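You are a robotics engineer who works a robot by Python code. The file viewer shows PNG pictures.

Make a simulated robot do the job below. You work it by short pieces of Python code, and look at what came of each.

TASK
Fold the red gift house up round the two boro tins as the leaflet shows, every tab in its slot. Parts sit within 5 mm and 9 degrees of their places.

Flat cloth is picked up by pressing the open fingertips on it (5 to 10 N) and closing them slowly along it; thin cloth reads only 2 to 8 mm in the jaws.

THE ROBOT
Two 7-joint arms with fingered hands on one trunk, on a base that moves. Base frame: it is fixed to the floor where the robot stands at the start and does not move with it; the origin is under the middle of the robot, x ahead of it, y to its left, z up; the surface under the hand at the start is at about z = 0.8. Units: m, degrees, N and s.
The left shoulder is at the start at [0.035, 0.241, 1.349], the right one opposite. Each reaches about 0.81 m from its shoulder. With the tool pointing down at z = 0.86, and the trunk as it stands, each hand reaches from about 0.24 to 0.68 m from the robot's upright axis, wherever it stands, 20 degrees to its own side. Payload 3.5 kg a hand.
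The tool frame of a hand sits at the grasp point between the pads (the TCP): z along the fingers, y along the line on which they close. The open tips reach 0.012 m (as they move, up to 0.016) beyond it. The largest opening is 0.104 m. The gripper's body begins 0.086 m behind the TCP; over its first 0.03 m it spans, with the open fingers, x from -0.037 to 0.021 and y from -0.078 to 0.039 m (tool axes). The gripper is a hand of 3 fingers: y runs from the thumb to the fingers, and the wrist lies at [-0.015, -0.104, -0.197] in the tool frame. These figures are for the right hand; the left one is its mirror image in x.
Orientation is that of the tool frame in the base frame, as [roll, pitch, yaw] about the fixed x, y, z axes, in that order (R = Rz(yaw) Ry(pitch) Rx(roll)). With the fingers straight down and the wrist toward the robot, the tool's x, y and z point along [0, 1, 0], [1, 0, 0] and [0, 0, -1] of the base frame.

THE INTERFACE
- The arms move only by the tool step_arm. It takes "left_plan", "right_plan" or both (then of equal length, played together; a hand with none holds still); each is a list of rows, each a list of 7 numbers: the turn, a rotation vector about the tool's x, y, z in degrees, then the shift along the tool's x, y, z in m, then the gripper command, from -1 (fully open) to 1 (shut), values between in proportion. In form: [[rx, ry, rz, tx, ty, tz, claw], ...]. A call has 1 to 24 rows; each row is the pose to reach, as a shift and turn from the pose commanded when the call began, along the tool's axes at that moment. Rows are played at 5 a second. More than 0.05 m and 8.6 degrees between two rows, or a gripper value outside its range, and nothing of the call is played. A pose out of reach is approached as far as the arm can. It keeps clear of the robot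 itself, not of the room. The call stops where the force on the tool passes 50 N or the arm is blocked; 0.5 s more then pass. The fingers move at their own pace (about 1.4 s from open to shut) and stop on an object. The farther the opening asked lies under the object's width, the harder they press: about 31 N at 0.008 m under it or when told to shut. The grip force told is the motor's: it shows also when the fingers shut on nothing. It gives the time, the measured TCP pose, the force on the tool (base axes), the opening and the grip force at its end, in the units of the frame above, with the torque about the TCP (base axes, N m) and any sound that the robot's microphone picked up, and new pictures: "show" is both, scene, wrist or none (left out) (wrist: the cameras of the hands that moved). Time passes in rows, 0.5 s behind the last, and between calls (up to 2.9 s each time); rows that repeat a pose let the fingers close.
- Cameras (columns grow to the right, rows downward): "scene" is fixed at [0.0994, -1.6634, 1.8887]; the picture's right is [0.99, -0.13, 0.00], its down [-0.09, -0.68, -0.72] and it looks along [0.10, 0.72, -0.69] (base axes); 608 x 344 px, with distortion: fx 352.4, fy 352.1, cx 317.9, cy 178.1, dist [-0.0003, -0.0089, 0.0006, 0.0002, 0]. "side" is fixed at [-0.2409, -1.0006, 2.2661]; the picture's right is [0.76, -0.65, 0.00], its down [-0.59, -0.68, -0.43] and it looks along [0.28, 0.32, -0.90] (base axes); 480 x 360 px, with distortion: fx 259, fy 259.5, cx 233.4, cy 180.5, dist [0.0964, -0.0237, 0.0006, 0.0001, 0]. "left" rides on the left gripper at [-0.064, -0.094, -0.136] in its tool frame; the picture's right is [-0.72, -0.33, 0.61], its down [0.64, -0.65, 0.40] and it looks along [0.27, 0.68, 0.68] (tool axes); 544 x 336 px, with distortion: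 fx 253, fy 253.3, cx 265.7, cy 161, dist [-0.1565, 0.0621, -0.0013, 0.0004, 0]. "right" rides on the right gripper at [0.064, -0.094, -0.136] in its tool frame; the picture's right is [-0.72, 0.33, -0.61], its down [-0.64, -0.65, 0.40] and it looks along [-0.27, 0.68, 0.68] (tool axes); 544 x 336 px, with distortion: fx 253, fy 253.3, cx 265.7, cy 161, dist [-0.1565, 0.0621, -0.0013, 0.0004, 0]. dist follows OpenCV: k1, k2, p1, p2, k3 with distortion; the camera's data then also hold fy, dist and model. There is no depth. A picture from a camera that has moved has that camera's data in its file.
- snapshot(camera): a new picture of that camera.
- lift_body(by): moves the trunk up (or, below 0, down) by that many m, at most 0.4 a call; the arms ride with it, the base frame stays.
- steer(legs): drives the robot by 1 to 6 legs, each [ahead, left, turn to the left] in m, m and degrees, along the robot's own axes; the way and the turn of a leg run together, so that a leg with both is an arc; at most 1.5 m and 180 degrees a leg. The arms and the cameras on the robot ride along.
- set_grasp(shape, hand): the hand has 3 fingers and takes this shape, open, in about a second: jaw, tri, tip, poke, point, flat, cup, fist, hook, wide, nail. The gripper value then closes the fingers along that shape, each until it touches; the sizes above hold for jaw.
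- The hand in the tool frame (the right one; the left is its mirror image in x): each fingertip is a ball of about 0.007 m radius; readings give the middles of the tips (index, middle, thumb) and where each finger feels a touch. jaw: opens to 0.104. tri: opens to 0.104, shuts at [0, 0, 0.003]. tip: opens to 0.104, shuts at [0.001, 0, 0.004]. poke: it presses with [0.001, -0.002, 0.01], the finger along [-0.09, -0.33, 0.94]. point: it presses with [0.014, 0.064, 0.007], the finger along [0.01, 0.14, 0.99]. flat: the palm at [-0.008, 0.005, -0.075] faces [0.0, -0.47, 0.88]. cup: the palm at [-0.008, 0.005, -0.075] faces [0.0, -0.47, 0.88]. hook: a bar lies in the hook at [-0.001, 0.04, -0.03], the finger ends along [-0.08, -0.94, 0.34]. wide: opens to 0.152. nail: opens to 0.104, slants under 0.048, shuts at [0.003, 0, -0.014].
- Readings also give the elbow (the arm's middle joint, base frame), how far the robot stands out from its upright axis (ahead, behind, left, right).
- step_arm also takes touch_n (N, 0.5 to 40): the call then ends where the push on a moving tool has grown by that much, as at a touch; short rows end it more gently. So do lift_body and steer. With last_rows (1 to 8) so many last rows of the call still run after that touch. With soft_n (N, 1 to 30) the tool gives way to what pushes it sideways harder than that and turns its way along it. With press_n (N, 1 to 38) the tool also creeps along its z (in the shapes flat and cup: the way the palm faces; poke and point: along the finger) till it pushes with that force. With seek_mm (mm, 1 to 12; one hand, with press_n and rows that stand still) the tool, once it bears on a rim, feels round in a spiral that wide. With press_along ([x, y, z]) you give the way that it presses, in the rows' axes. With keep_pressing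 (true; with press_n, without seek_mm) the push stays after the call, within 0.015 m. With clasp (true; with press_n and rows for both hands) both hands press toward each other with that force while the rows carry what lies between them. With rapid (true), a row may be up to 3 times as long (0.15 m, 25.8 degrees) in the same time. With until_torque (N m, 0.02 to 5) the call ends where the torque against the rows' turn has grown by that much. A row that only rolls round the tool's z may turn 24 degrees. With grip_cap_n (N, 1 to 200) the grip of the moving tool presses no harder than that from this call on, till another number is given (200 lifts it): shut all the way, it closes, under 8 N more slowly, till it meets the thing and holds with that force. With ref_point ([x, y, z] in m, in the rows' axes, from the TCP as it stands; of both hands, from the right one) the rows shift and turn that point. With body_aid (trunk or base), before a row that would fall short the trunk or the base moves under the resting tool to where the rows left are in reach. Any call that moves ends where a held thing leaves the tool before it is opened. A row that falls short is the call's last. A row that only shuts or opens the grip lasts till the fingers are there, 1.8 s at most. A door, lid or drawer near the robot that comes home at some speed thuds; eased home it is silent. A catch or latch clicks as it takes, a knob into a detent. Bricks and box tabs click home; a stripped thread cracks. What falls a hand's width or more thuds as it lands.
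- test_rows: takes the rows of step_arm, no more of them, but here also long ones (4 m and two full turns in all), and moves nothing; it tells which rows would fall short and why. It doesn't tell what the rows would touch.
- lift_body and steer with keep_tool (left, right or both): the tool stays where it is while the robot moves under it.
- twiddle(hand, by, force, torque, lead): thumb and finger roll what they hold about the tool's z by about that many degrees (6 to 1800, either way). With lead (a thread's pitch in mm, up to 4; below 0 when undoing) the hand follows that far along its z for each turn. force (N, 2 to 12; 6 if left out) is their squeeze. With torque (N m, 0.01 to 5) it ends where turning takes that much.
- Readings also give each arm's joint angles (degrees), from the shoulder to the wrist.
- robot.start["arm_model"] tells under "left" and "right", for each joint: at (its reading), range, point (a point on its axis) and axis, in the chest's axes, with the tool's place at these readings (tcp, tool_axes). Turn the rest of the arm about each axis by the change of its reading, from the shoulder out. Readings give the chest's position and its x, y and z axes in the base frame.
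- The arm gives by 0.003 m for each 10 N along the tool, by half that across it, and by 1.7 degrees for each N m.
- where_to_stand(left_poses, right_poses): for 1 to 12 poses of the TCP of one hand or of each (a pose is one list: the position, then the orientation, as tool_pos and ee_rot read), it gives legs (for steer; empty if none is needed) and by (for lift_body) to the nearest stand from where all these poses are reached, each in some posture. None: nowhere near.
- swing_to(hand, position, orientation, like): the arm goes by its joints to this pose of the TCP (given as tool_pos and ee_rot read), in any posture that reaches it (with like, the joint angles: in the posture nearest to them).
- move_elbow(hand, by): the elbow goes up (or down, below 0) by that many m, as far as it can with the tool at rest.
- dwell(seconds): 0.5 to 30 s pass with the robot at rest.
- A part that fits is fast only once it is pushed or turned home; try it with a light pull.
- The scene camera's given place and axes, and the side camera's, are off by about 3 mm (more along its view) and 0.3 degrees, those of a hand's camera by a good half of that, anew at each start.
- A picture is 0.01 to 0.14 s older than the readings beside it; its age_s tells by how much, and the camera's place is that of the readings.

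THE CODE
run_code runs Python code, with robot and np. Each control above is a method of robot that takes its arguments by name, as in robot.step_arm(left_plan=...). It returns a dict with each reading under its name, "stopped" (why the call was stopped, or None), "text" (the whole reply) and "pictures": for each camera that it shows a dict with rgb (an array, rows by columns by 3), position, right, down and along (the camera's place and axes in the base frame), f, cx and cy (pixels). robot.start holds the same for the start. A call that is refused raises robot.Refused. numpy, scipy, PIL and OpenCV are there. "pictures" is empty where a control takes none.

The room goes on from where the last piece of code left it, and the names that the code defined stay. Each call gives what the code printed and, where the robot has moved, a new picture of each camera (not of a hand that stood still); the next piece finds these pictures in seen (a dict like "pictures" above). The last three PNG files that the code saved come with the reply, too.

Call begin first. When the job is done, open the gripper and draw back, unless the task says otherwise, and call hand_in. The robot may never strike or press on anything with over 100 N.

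Request:
begin()

```text
The code runs in /workdir/runs/start0.
time: 0.0
left_tool_pos: [0.393, 0.1138, 1.0861]
left_ee_rot: [179.9, 0.1, 90.0]
left_contact_force: [-0.3, 0.6, 1.2]
left_wrist_torque: [0.02, -0.03, -0.01]
left_gripper_width: 0.1041
left_grip_force: 0.0
left_shape: jaw
left_fingertips: [[-0.0056, 0.0576, 0.0027], [0.0108, 0.0591, 0.0049], [-0.0004, -0.0592, 0.0024]]
left_joint angles: [19.7, 3.3, -28.0, 132.9, -6.9, -113.9, 24.7]
left_elbow: [0.1496, 0.242, 1.0693]
right_tool_pos: [0.4063, -0.2412, 1.0777]
right_ee_rot: [180.0, 0.0, 89.9]
right_contact_force: [0.6, -0.2, -0.1]
right_wrist_torque: [0.01, 0.0, -0.03]
right_gripper_width: 0.1035
right_grip_force: 0.0
right_shape: jaw
right_fingertips: [[0.0062, 0.0581, 0.003], [-0.0103, 0.0585, 0.0035], [-0.0001, -0.0586, 0.0022]]
right_joint angles: [14.5, 19.0, -6.4, 134.6, 14.9, -106.4, 18.4]
right_elbow: [0.1225, -0.3381, 1.0735]
trunk travel left (down, up): [-0.444, 0.31]
robot x, y, heading: [0.0033, -0.0006, 0.0]
stands out: [0.483, 0.24, 0.313, 0.397]
chest position: [0.015, -0.0009, 1.3489]
chest axes: [[0.9991, 0.0, -0.0413], [0.0, 1.0, 0.0], [0.0413, 0.0, 0.9991]]
at 0 s; pictures: scene, right, left, side
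```

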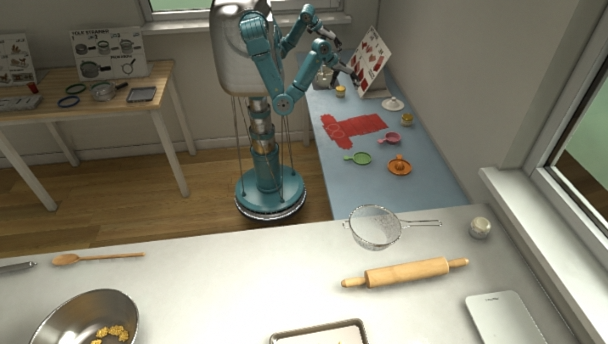

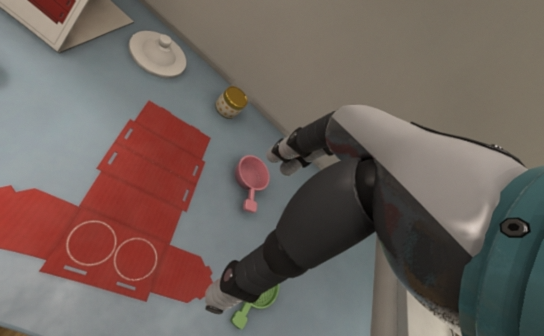

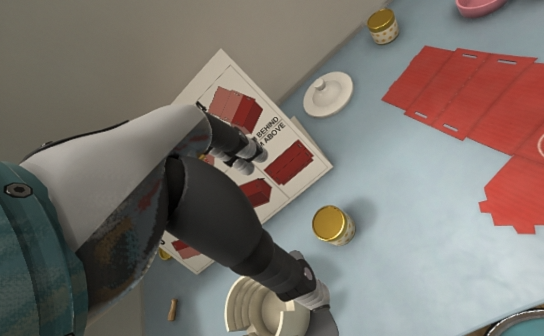

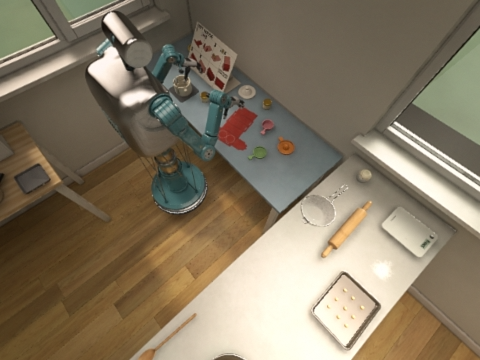

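```python
import numpy as np, cv2, json
from PIL import Image
print(robot.start.keys())
for k,v in robot.start['pictures'].items():
    print(k, {kk:(vv if kk!='rgb' else vv.shape) for kk,vv in v.items()})
print(robot.start['arm_model'])
def up(img,name,s=3,box=None):
    if box is not None: img=img[box[1]:box[3],box[0]:box[2]]
    Image.fromarray(cv2.resize(img,None,fx=s,fy=s,interpolation=cv2.INTER_CUBIC)).save(name)
P=robot.start['pictures']
up(P['left']['rgb'],'a.png',3)
up(P['right']['rgb'],'b.png',3)
up(P['scene']['rgb'],'c.png',6,(280,0,500,200))
import os; print(os.getcwd())
```

```text
dict_keys(['stopped', 'text', 'time', 'left_tool_pos', 'left_ee_rot', 'left_contact_force', 'left_wrist_torque', 'left_gripper_width', 'left_grip_force', 'left_shape', 'left_fingertips', 'left_joint angles', 'left_elbow', 'right_tool_pos', 'right_ee_rot', 'right_contact_force', 'right_wrist_torque', 'right_gripper_width', 'right_grip_force', 'right_shape', 'right_fingertips', 'right_joint angles', 'right_elbow', 'trunk travel left (down, up)', 'robot x, y, heading', 'stands out', 'chest position', 'chest axes', 'pictures', 'arm_model'])
scene {'position': array([ 0.0994, -1.6634,  1.8887]), 'right': array([ 0.9911, -0.1333,  0.    ]), 'down': array([-0.0919, -0.6832, -0.7244]), 'along': array([ 0.0965,  0.7179, -0.6894]), 'f': 352.4, 'cx': 317.9, 'cy': 178.1, 'fy': 352.1, 'dist': array([-0.0003, -0.0089,  0.0006,  0.0002,  0.    ]), 'model': 'radial', 'age_s': 0.058, 'rgb': (344, 608, 3)}
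right {'position': array([ 0.3123, -0.1761,  1.2155]), 'right': array([ 0.3262, -0.7196,  0.6129]), 'down': array([-0.652 , -0.6408, -0.4053]), 'along': array([ 0.6845, -0.2674, -0.6782]), 'f': 253.0, 'cx': 265.7, 'cy': 161.0, 'fy': 253.3, 'dist': array([-0.1565,  0.0621, -0.0013,  0.0004,  0.    ]), 'model': 'radial', 'age_s': 0.041, 'rgb': (336, 544, 3)}
left {'position': array([0.299 , 0.0502, 1.2193]), 'right': array([-0.3258, -0.7191, -0.6138]), 'down': array([-0.6524,  0.6409, -0.4045]), 'along': array([ 0.6842,  0.2687, -0.678 ]), 'f': 253.0, 'cx': 265.7, 'cy': 161.0, 'fy': 253.3, 'dist': array([-0.1565,  0.0621, -0.0013,  0.0004,  0.    ]), 'model': 'radial', 'age_s': 0.046, 'rgb': (336, 544, 3)}
side {'position': array([-0.2409, -1.0006,  2.2661]), 'right': array([ 0.7565, -0.654 ,  0.    ]), 'down': array([-0.5907, -0.6832, -0.4293]), 'along': array([ 0.2808,  0.3247, -0.9032]), 'f': 259.0, 'cx': 233.4, 'cy': 180.5, 'fy': 259.5, 'dist': array([ 0.0964, -0.0237,  0.0006,  0.0001,  0.    ]), 'model': 'radial', 'age_s': 0.112, 'rgb': (360, 480, 3)}
{'left': {'at': [19.74, 3.29, -28.04, 132.94, -6.93, -113.89, 24.73], 'range': [[-66.0, 170.0], [-23.0, 147.0], [-147.0, 147.0], [2.0, 144.0], [-164.0, 164.0], [-115.0, 115.0], [-172.0, 172.0]], 'point': [[0.02, 0.1735, 0.0], [0.02, 0.2405, 0.0], [0.0505, 0.2457, -0.085], [0.1458, 0.2443, -0.2756], [0.2037, 0.2023, -0.2152], [0.2766, 0.1298, -0.0562], [0.3115, 0.1298, -0.0987]], 'axis': [[0.0, -1.0, 0.0], [0.9412, 0.0, 0.3378], [-0.3372, -0.0573, 0.9397], [-0.4253, -0.8812, -0.2064], [-0.3852, 0.3826, -0.8398], [-0.3234, -0.9083, -0.2655], [-0.6343, -0.0001, 0.7731]], 'slides': [False, False, False, False, False, False, False], 'tcp': [0.3891, 0.1148, -0.249], 'tool_axes': [[0.0, 1.0, 0.0001], [0.9991, 0.0, 0.0414], [0.0414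, 0.0001, -0.9991]]}, 'right': {'at': [14.54, 18.96, -6.38, 134.57, 14.89, -106.36, 18.39], 'range': [[-66.0, 170.0], [-23.0, 147.0], [-147.0, 147.0], [2.0, 144.0], [-164.0, 164.0], [-115.0, 115.0], [-172.0, 172.0]], 'point': [[0.02, -0.1735, 0.0], [0.02, -0.2405, 0.0], [0.0415, -0.2699, -0.0828], [0.1195, -0.3355, -0.2699], [0.1907, -0.313, -0.2135], [0.2901, -0.2557, -0.0629], [0.325, -0.2557, -0.1054]], 'axis': [[0.0, -1.0, 0.0], [-0.968, 0.0, -0.2511], [0.2375, -0.3249, -0.9154], [0.0265, -0.9399, 0.3405], [0.5251, 0.303, 0.7953], [0.2442, -0.9488, 0.2002], [0.6343, 0.0001, -0.7731]], 'slides': [False, False, False, False, False, False, False], 'tcp': [0.4026, -0.2406, -0.2557], 'tool_axes': [[-0.0004, 1.0, -0.0001], [0.9991, 0.0004, 0.0413], [0.0413, -0.0001, -0.9991]]}}
/workdir/runs/start0
at 0 s; pictures: a.png, b.png, c.png
```

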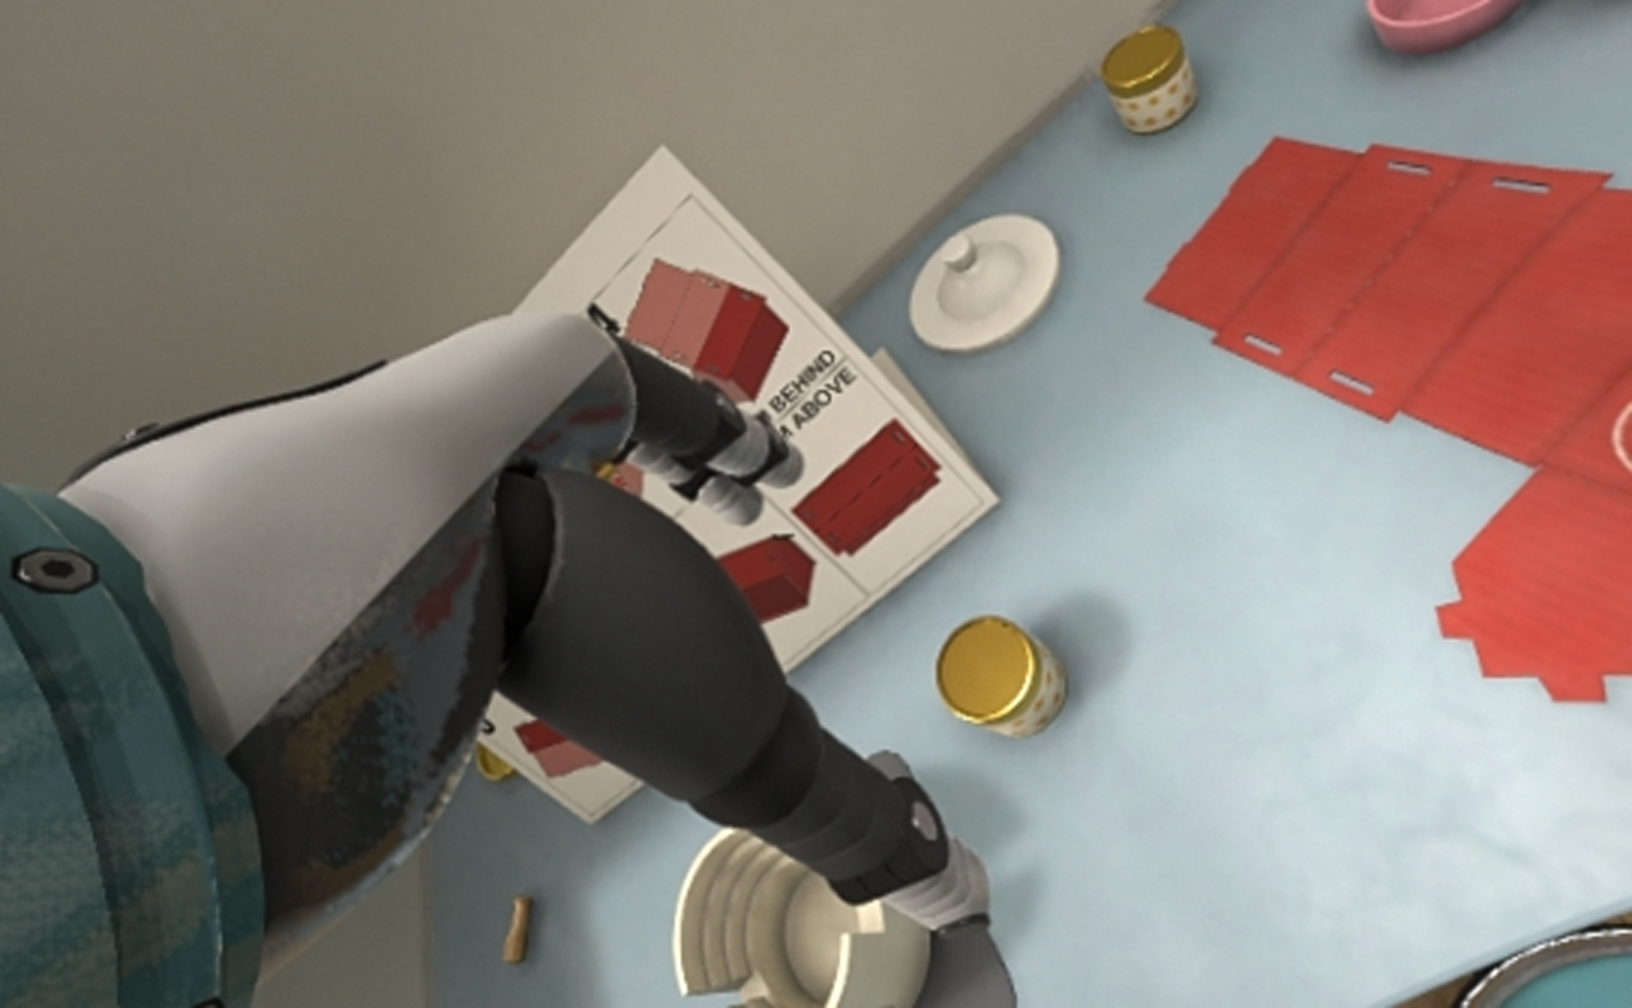

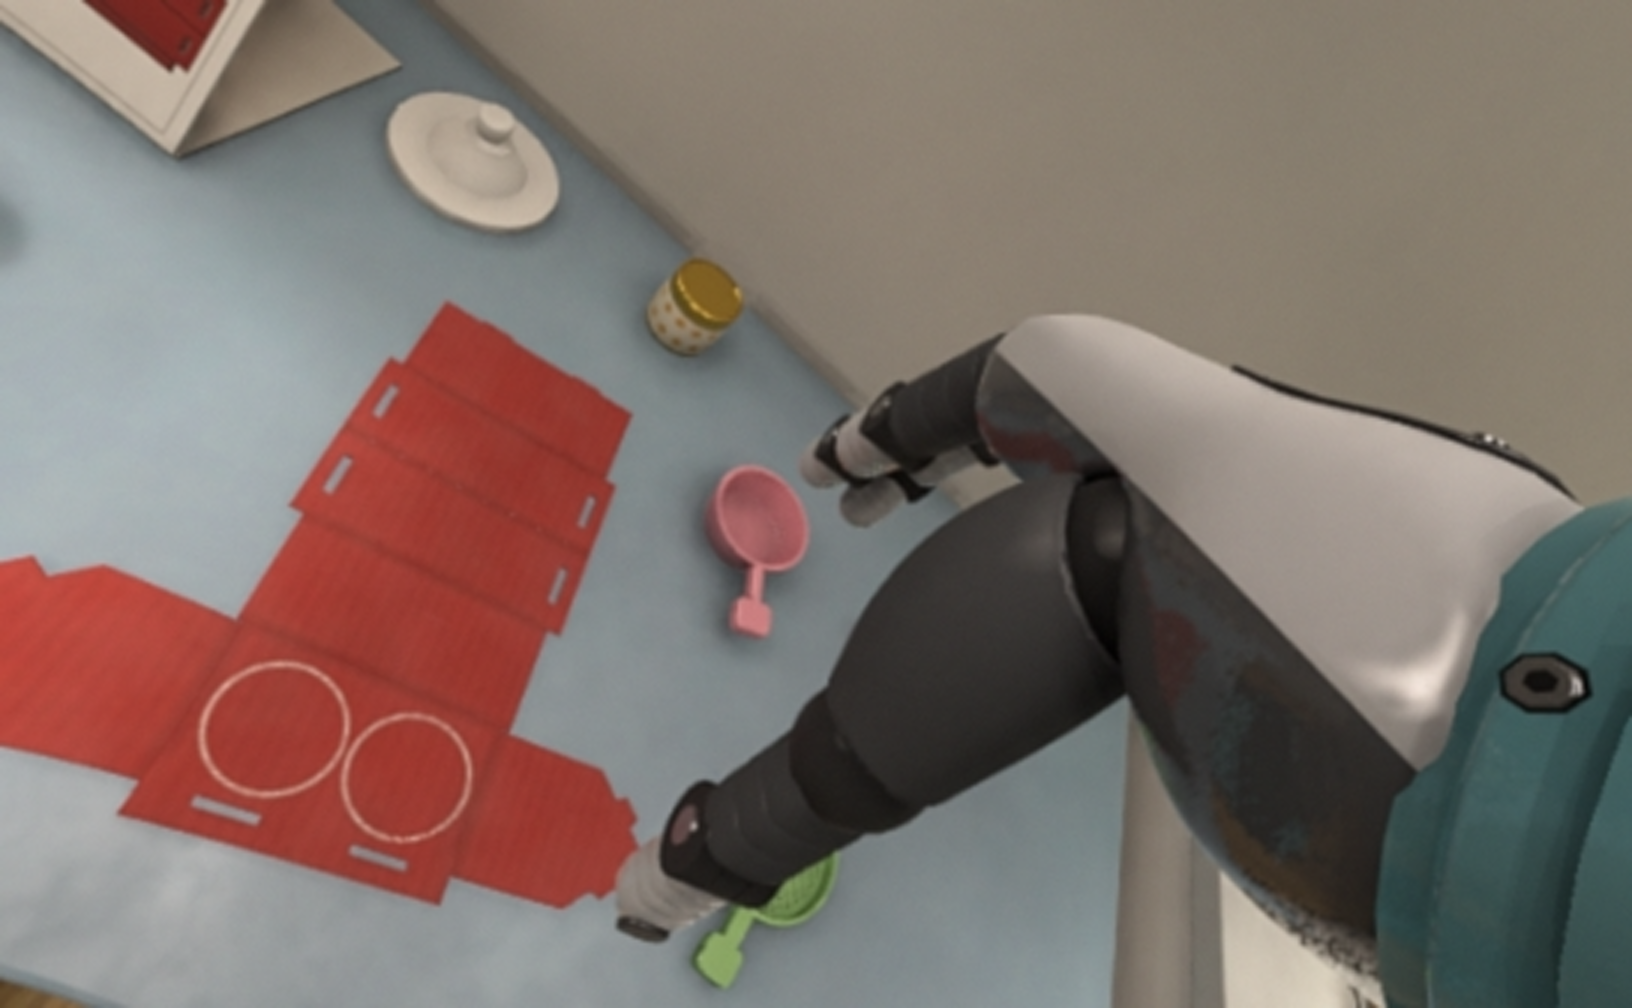

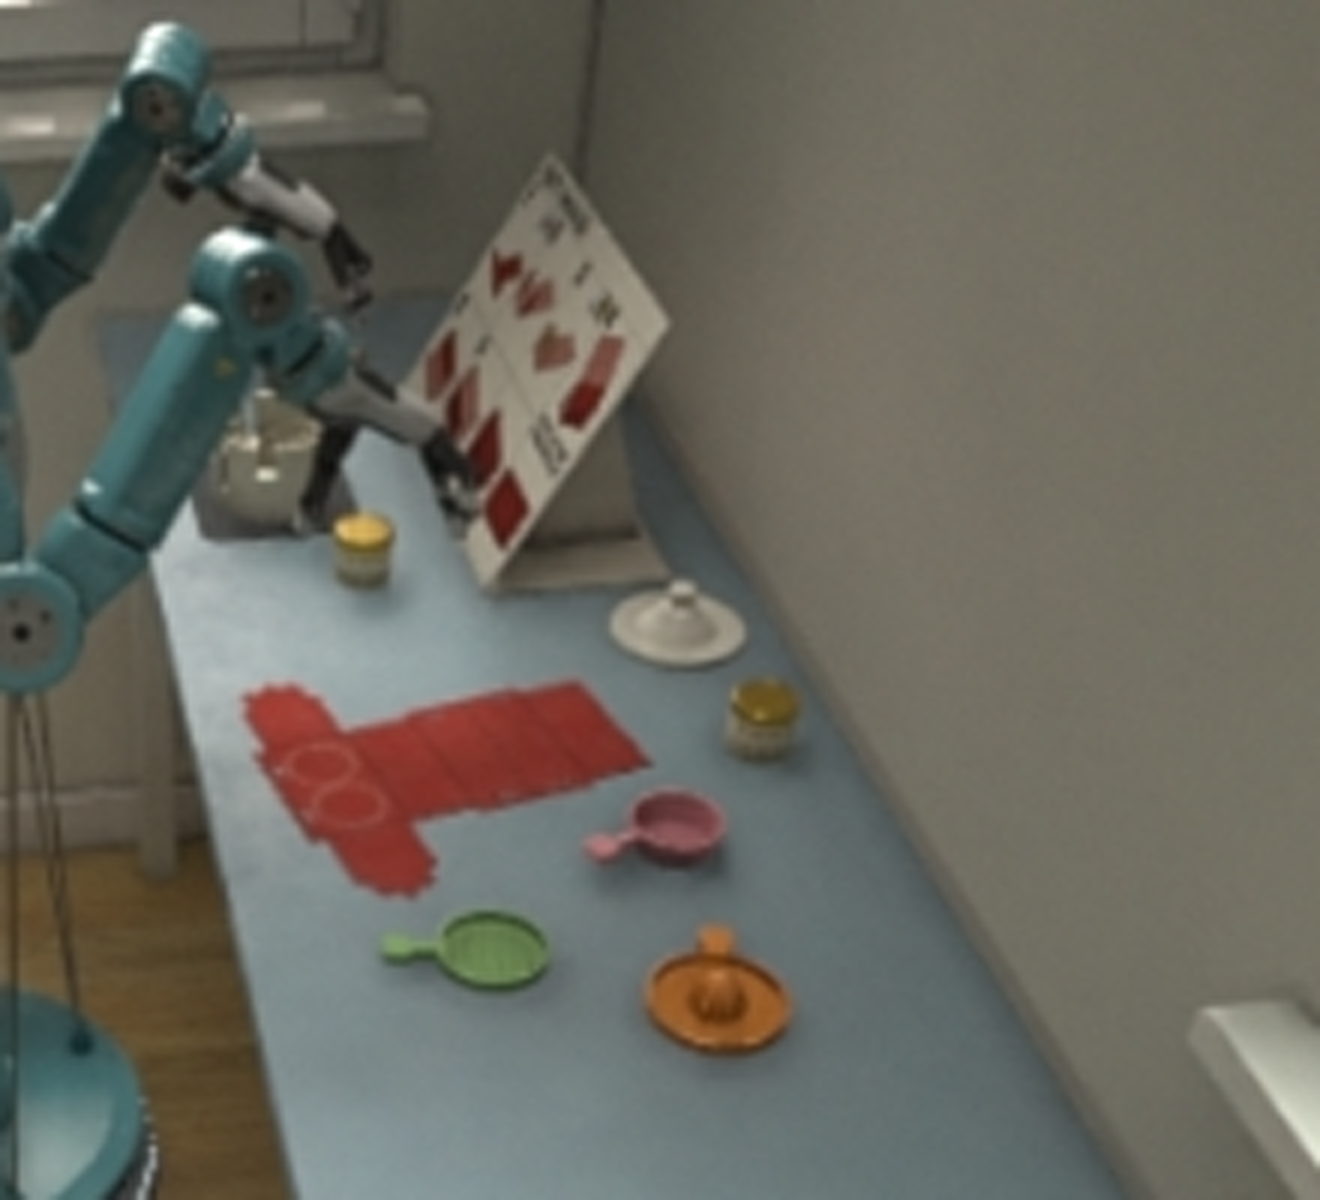

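```python
from scipy.spatial.transform import Rotation as Rot, Slerp
np.set_printoptions(precision=4,suppress=True,linewidth=160)
A=lambda *a: np.array(a if len(a)>1 else a[0],float)
def unit(v): v=A(v); return v/np.linalg.norm(v)
def Kof(c): return np.array([[c['f'],0,c['cx']],[0,c.get('fy',c['f']),c['cy']],[0,0,1]])
def Rc(c):
    M=np.array([c['right'],c['down'],c['along']],float)
    u,s,vt=np.linalg.svd(M); return u@vt
def ray(c,uv):
    p=cv2.undistortPointsIter(np.array([[uv]],float),Kof(c),np.array(c['dist'],float),None,None,(cv2.TERM_CRITERIA_COUNT|cv2.TERM_CRITERIA_EPS,50,1e-9))[0,0]
    return unit(Rc(c).T@A(p[0],p[1],1))
def onz(c,uv,z=0.8):
    d=ray(c,uv); o=A(c['position']); return o+d*(z-o[2])/d[2]
def proj(c,X):
    X=np.atleast_2d(A(X)); Y=(X-A(c['position']))@Rc(c).T
    x=Y[:,0]/Y[:,2]; y=Y[:,1]/Y[:,2]; k1,k2,p1,p2,k3=c['dist']; r2=x*x+y*y
    f=1+k1*r2+k2*r2**2+k3*r2**3
    xd=x*f+2*p1*x*y+p2*(r2+2*x*x); yd=y*f+p1*(r2+2*y*y)+2*p2*x*y
    out=np.stack([c['f']*xd+c['cx'],c.get('fy',c['f'])*yd+c['cy']],1)
    out[(Y[:,2]<=0)|(r2>3.5)]=-1e4
    return out
def tri(*obs):
    M=np.zeros((3,3)); b=np.zeros(3)
    for c,uv in obs:
        d=ray(c,uv); Pm=np.eye(3)-np.outer(d,d); M+=Pm; b+=Pm@A(c['position'])
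    X=np.linalg.solve(M,b)
    return X,[float(np.linalg.norm(proj(c,X)[0]-A(uv)).round(2)) for c,uv in obs]
def rect(c,o,eu,ev,w,h,ppm):
    # picture of the plane o+u*eu+v*ev
    U,V=np.meshgrid(np.arange(int(w*ppm))/ppm,np.arange(int(h*ppm))/ppm)
    X=A(o)+U[...,None]*A(eu)+V[...,None]*A(ev)
    m=proj(c,X.reshape(-1,3)).reshape(U.shape+(2,)).astype(np.float32)
    return cv2.remap(c['rgb'],m[...,0],m[...,1],cv2.INTER_CUBIC)
def save(img,name): Image.fromarray(img).save(name)
L,Rr,S=P['left'],P['right'],P['scene']
print('leaf BR',tri((L,(999/3,502/3)),(Rr,(177/3,157/3)),(S,(280+487/6,592/6))))
print('leaf TR',tri((L,(663/3,147/3)),(S,(280+670/6,322/6))))
print('leaf BL',onz(L,(592/3,824/3)))
print('blank far L',tri((L,(1146/3,298/3)),(Rr,(449/3,302/3))))
print('blank far R',tri((L,(1276/3,138/3)),(Rr,(632/3,414/3))))
print('tin1',tri((L,(1143/3,57/3)),(Rr,(707/3,290/3)),(S,(280+765/6,697/6))))
print('tin2',tri((L,(986/3,668/3)),(S,(280+364/6,527/6))))
save(np.hstack([rect(Rr,(0.85,0.2,0.8),(0,-1,0),(-1,0,0),0.7,0.65,1200),rect(L,(0.85,0.4,0.8),(0,-1,0),(-1,0,0),0.7,0.65,1200)]),'a.png')
```

```text
leaf BR (array([0.5871, 0.0951, 0.8047]), [2.67, 0.71, 0.82])
leaf TR (array([0.7342, 0.0964, 1.0653]), [3.03, 1.0])
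leaf BL [0.5829 0.5166 0.8   ]
blank far L (array([ 0.6369, -0.0647,  0.8008]), [1.61, 1.64])
blank far R (array([ 0.67  , -0.2034,  0.7978]), [1.66, 1.57])
tin1 (array([ 0.7666, -0.1856,  0.8521]), [2.8, 0.49, 0.99])
tin2 (array([0.4731, 0.146 , 0.857 ]), [2.17, 0.58])
at 0 s; pictures: a.png
```

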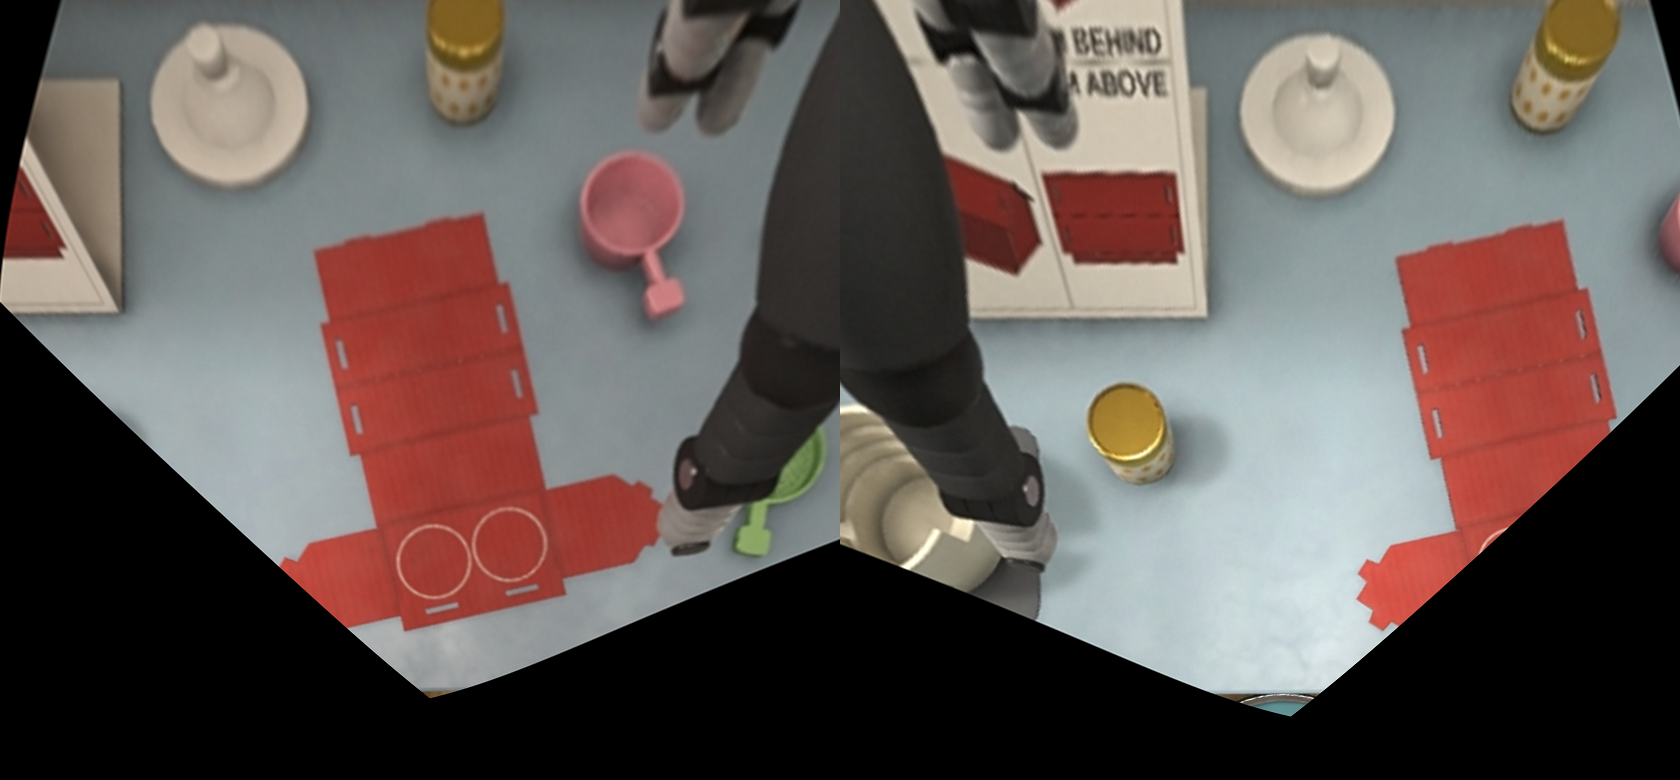

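```python
ST=dict(robot.start)
GR={'left':-1.0,'right':-1.0}
def upd(r):
    global ST
    for k,v in r.items():
        if k!='pictures': ST[k]=v
    return r
def pose(h): return A(ST[h+'_tool_pos']), Rot.from_euler('xyz',ST[h+'_ee_rot'],degrees=True).as_matrix()
def eul(R): return Rot.from_matrix(R).as_euler('xyz',degrees=True)
RD=np.array([[0,1,0],[1,0,0],[0,0,-1.]])
def rx(a): return Rot.from_euler('x',a,degrees=True).as_matrix()
def ry(a): return Rot.from_euler('y',a,degrees=True).as_matrix()
def rz(a): return Rot.from_euler('z',a,degrees=True).as_matrix()
def rax(ax,a): return Rot.from_rotvec(unit(ax)*np.radians(a)).as_matrix()
def torow(p0,R0,p,R,g):
    return list(map(float,list(Rot.from_matrix(R0.T@R).as_rotvec(degrees=True))+list(R0.T@(A(p)-p0))+[g]))
def interp(p0,R0,p1,R1,ds=0.03,da=7,n=None):
    ang=np.degrees(Rot.from_matrix(R0.T@R1).magnitude())
    if n is None: n=max(1,int(np.ceil(max(np.linalg.norm(A(p1)-p0)/ds,ang/da)-1e-9)))
    rv=Rot.from_matrix(R0.T@R1).as_rotvec()
    return [(p0+(A(p1)-p0)*i/n,R0@Rot.from_rotvec(rv*i/n).as_matrix()) for i in range(1,n+1)]
def brief(r,hands=('left','right')):
    if r.get('stopped'): print('STOPPED:',r['stopped'])
    for h in hands:
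        print(h,'t',r['time'],'pos',r[h+'_tool_pos'],'rot',r[h+'_ee_rot'],'F',r[h+'_contact_force'],'w',r[h+'_gripper_width'],'gf',r[h+'_grip_force'])
    known=set(robot.start.keys())
    ex={k:v for k,v in r.items() if k not in known}
    if ex: print('   extra',ex)
def play(h,poses,g=None,quiet=False,**kw):
    if g is not None: GR[h]=g
    r=None
    for i in range(0,len(poses),24):
        p0,R0=pose(h)
        rows=[torow(p0,R0,q[0],q[1],q[2] if len(q)>2 else GR[h]) for q in poses[i:i+24]]
        GR[h]=rows[-1][6]
        r=upd(robot.step_arm(**{h+'_plan':rows},**kw))
        if r['stopped']: break
    if not quiet: brief(r,(h,))
    return r
def move(h,p=None,R=None,g=None,ds=0.03,da=7,**kw):
    p0,R0=pose(h)
    return play(h,interp(p0,R0,p0 if p is None else A(p),R0 if R is None else R,ds,da),g,**kw)
def path(h,wps,g=None,ds=0.03,da=7,**kw):
    p0,R0=pose(h); out=[]
    for w in wps:
        p1=A(w[0]); R1=R0 if w[1] is None else w[1]
        out+=interp(p0,R0,p1,R1,ds,da); p0,R0=p1,R1
    return play(h,out,g,**kw)
def test(h,wps):
    p0,R0=pose(h)
    r=robot.test_rows(**{h+'_plan':[torow(p0,R0,w[0],w[1],GR[h]) for w in wps]})
    print(r['text']); return r
def snap(cam): 
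    r=robot.snapshot(camera=cam); return r['pictures'][cam]
test('left',[((0.42,0.47,1.10),RD)])
r=move('left',(0.42,0.47,1.10),RD)
print(r['text'])
c=snap('left')
LO=A(0.734,0.52,1.065); LU=A(0,-1,0); LV=unit((0.587-0.734,0,0.805-1.065))
save(rect(c,LO-0.02*LU-0.02*LV,LU,LV,0.47,0.34,3000),'a.png')
```

```text
every row is in reach
left fingertips at the last pose, as now bent (base frame): [[0.478, 0.465, 1.097], [0.479, 0.482, 1.096], [0.361, 0.471, 1.098]]
left t 3.0 pos [0.4212, 0.4712, 1.1014] rot [179.9, 0.2, 89.9] F [-1.0, -0.2, 0.0] w 0.1041 gf 0.0
   extra {"left joints allow a turn about the tool's z of": [170.0, -230.0]}
time: 3.0
left_tool_pos: [0.4212, 0.4712, 1.1014]
left_ee_rot: [179.9, 0.2, 89.9]
left_contact_force: [-1.0, -0.2, 0.0]
left_wrist_torque: [0.02, -0.03, 0.0]
left_gripper_width: 0.1041
left_grip_force: 0.0
left_shape: jaw
left_fingertips: [[-0.0056, 0.0576, 0.0027], [0.0108, 0.0591, 0.0049], [-0.0004, -0.0592, 0.0024]]
left_joint angles: [12.1, 38.7, 26.1, 110.5, 44.8, -95.0, -5.9]
left_elbow: [0.0968, 0.4408, 1.1295]
right_tool_pos: [0.4063, -0.2413, 1.0776]
right_ee_rot: [180.0, 0.0, 89.9]
right_contact_force: [-0.6, 0.3, 0.0]
right_wrist_torque: [0.0, 0.01, 0.0]
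right_gripper_width: 0.1035
right_grip_force: 0.0
right_shape: jaw
right_fingertips: [[0.0062, 0.0581, 0.003], [-0.0103, 0.0585, 0.0035], [-0.0001, -0.0586, 0.0022]]
right_joint angles: [14.6, 19.0, -6.4, 134.6, 14.9, -106.4, 18.4]
right_elbow: [0.1256, -0.3368, 1.0739]
left joints allow a turn about the tool's z of: [170.0, -230.0]
trunk travel left (down, up): [-0.444, 0.31]
robot x, y, heading: [0.0033, -0.0006, 0.0]
stands out: [0.497, 0.24, 0.532, 0.397]
chest position: [0.015, -0.0011, 1.3487]
chest axes: [[0.9991, 0.0, -0.0414], [0.0, 1.0, 0.0002], [0.0414, -0.0002, 0.9991]]
at 3 s; pictures: scene, left, side, a.png
```

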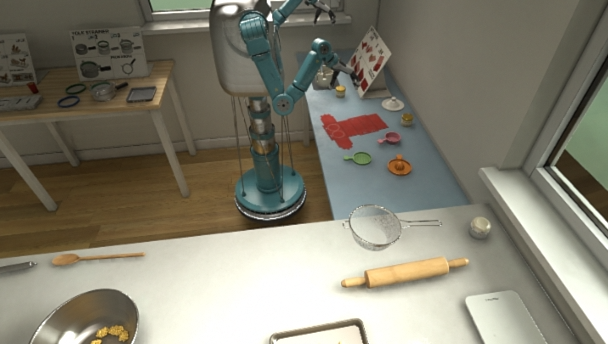

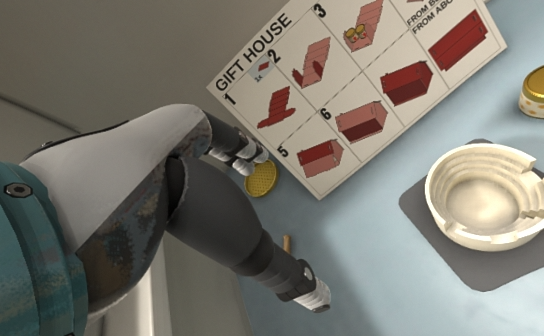

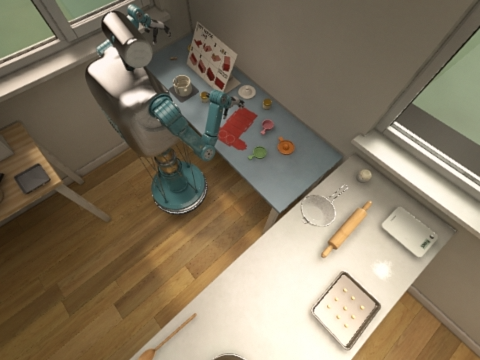

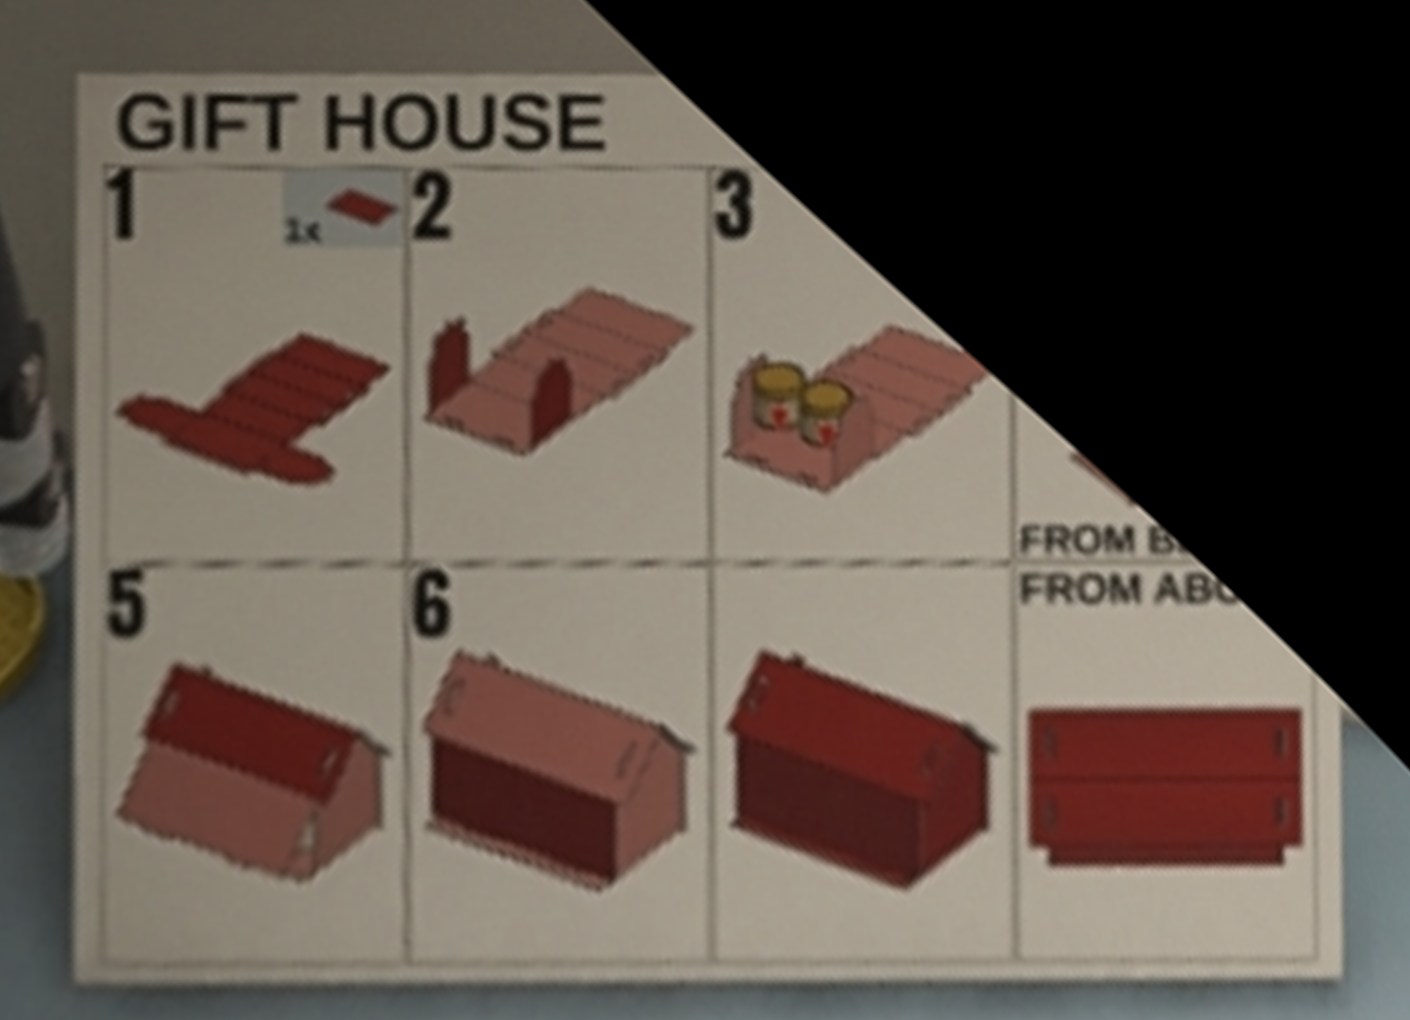

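```python
ims=[]
for p in [(0.55,0.36,1.13),(0.57,0.47,1.10)]:
    r=move('left',p,RD)
    c=snap('left'); ims.append(c)
save(rect(ims[0],LO+0.18*LU-0.0*LV,LU,LV,0.25,0.31,4000),'a.png')
save(rect(ims[1],LO+0.0*LU-0.0*LV,LU,LV,0.33,0.31,4000),'b.png')
```

```text
left t 4.7 pos [0.5486, 0.362, 1.1263] rot [-179.7, -0.4, 90.2] F [-0.6, -0.2, 0.5] w 0.1041 gf 0.1
   extra {"left joints allow a turn about the tool's z of": [90.0, -130.0]}
left t 5.9 pos [0.5682, 0.4668, 1.1011] rot [180.0, -0.1, 89.9] F [0.1, 0.5, -0.4] w 0.1041 gf 0.1
   extra {"left joints allow a turn about the tool's z of": [50.0, -110.0]}
at 6 s; pictures: scene, left, side, a.png, b.png
```

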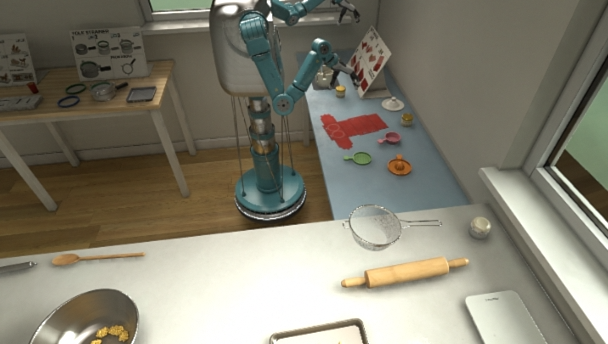

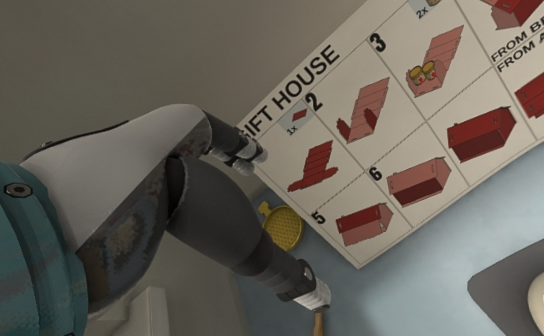

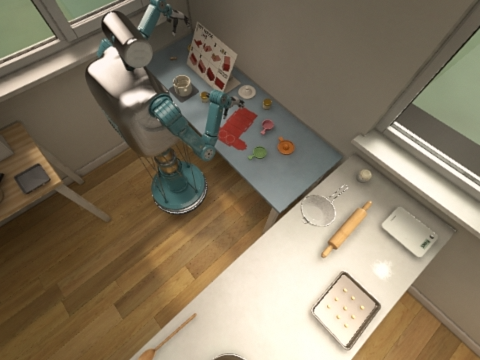

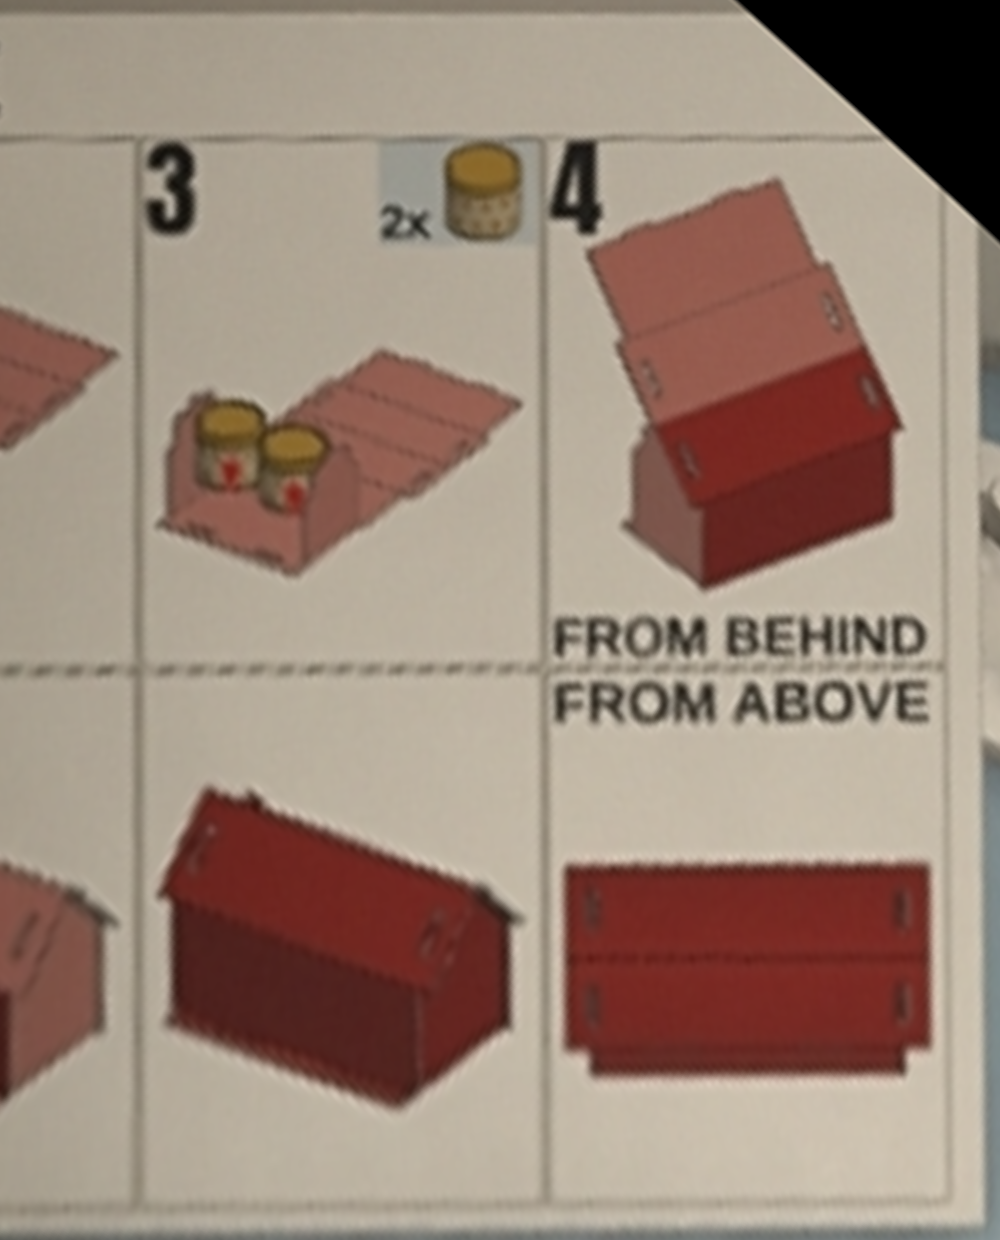

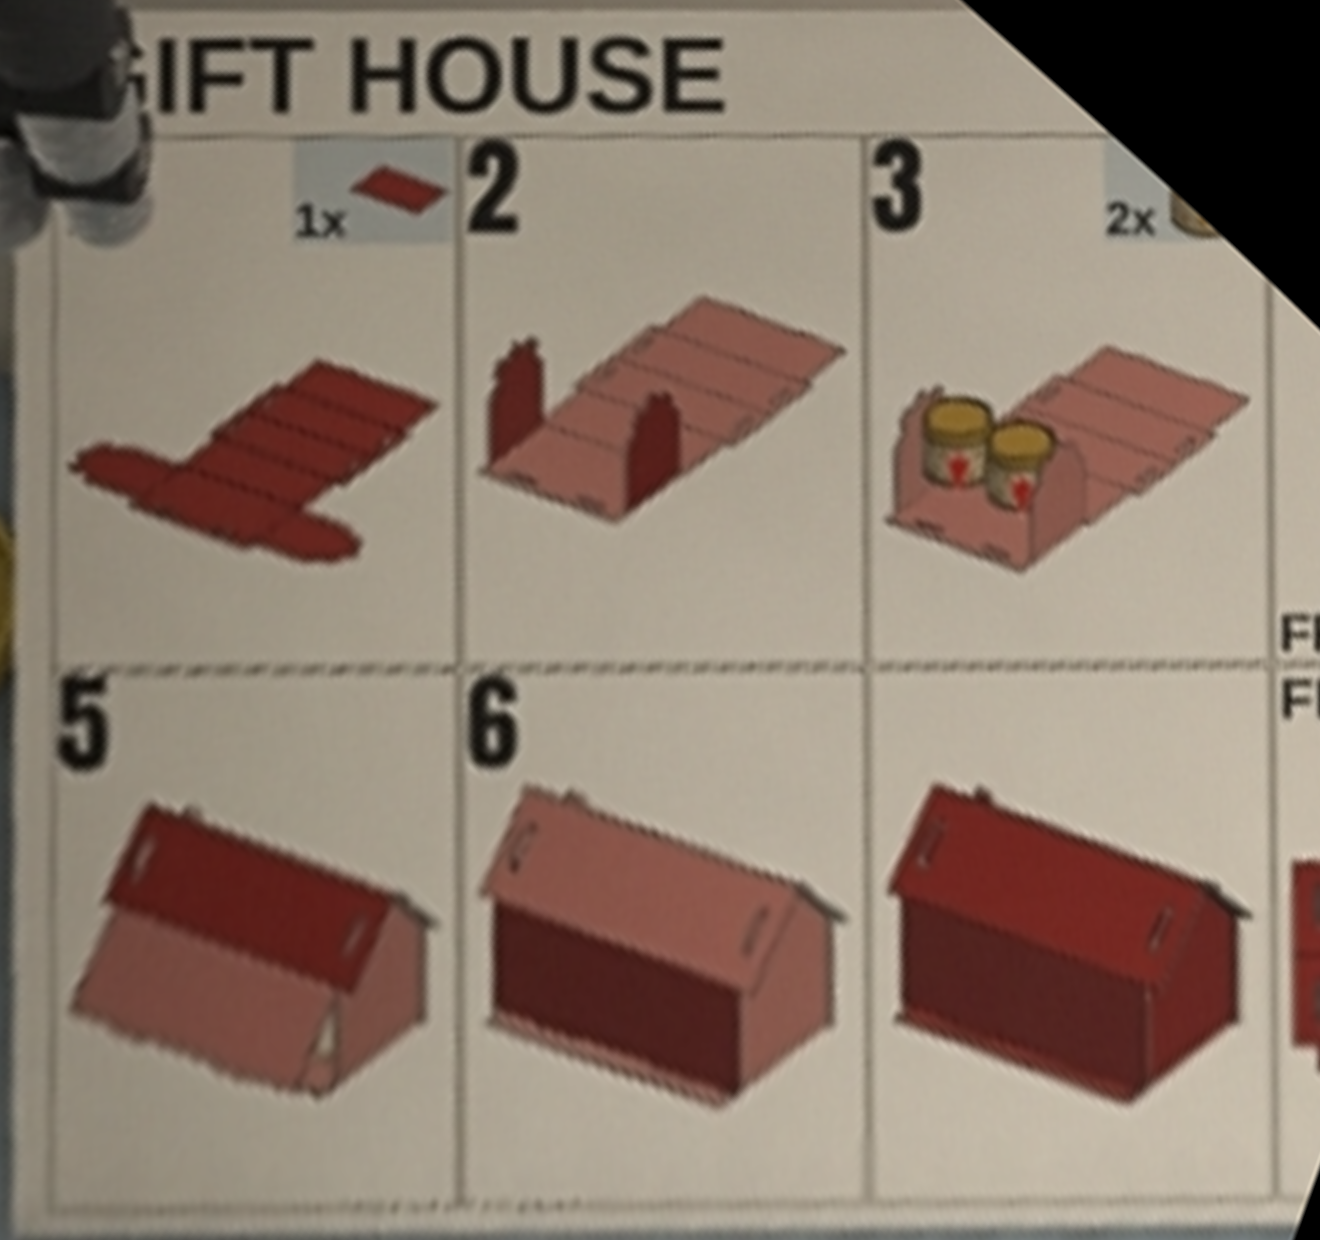

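```python
r=path('left',[((0.45,0.40,1.10),RD),((0.42,0.06,1.05),RD)])
cl=snap('left')
r=move('right',(0.42,-0.30,1.03),RD)
cr=snap('right')
top=lambda c,z=0.8,x1=0.72,y1=0.06,w=0.46,h=0.45,ppm=2400: rect(c,(x1,y1,z),(0,-1,0),(-1,0,0),w,h,ppm)
save(top(cl),'a.png'); save(top(cr),'b.png')
```

```text
left t 9.7 pos [0.4238, 0.0605, 1.052] rot [180.0, 0.0, 90.0] F [-0.4, -0.9, -0.1] w 0.1041 gf 0.2
   extra {"left joints allow a turn about the tool's z of": [240.0, -20.0]}
right t 10.8 pos [0.421, -0.2988, 1.0302] rot [-179.9, 0.0, 90.0] F [0.0, 0.4, 0.5] w 0.1035 gf 0.0
   extra {"right joints allow a turn about the tool's z of": [80.0, -220.0]}
at 11 s; pictures: scene, right, left, side, a.png, b.png
```

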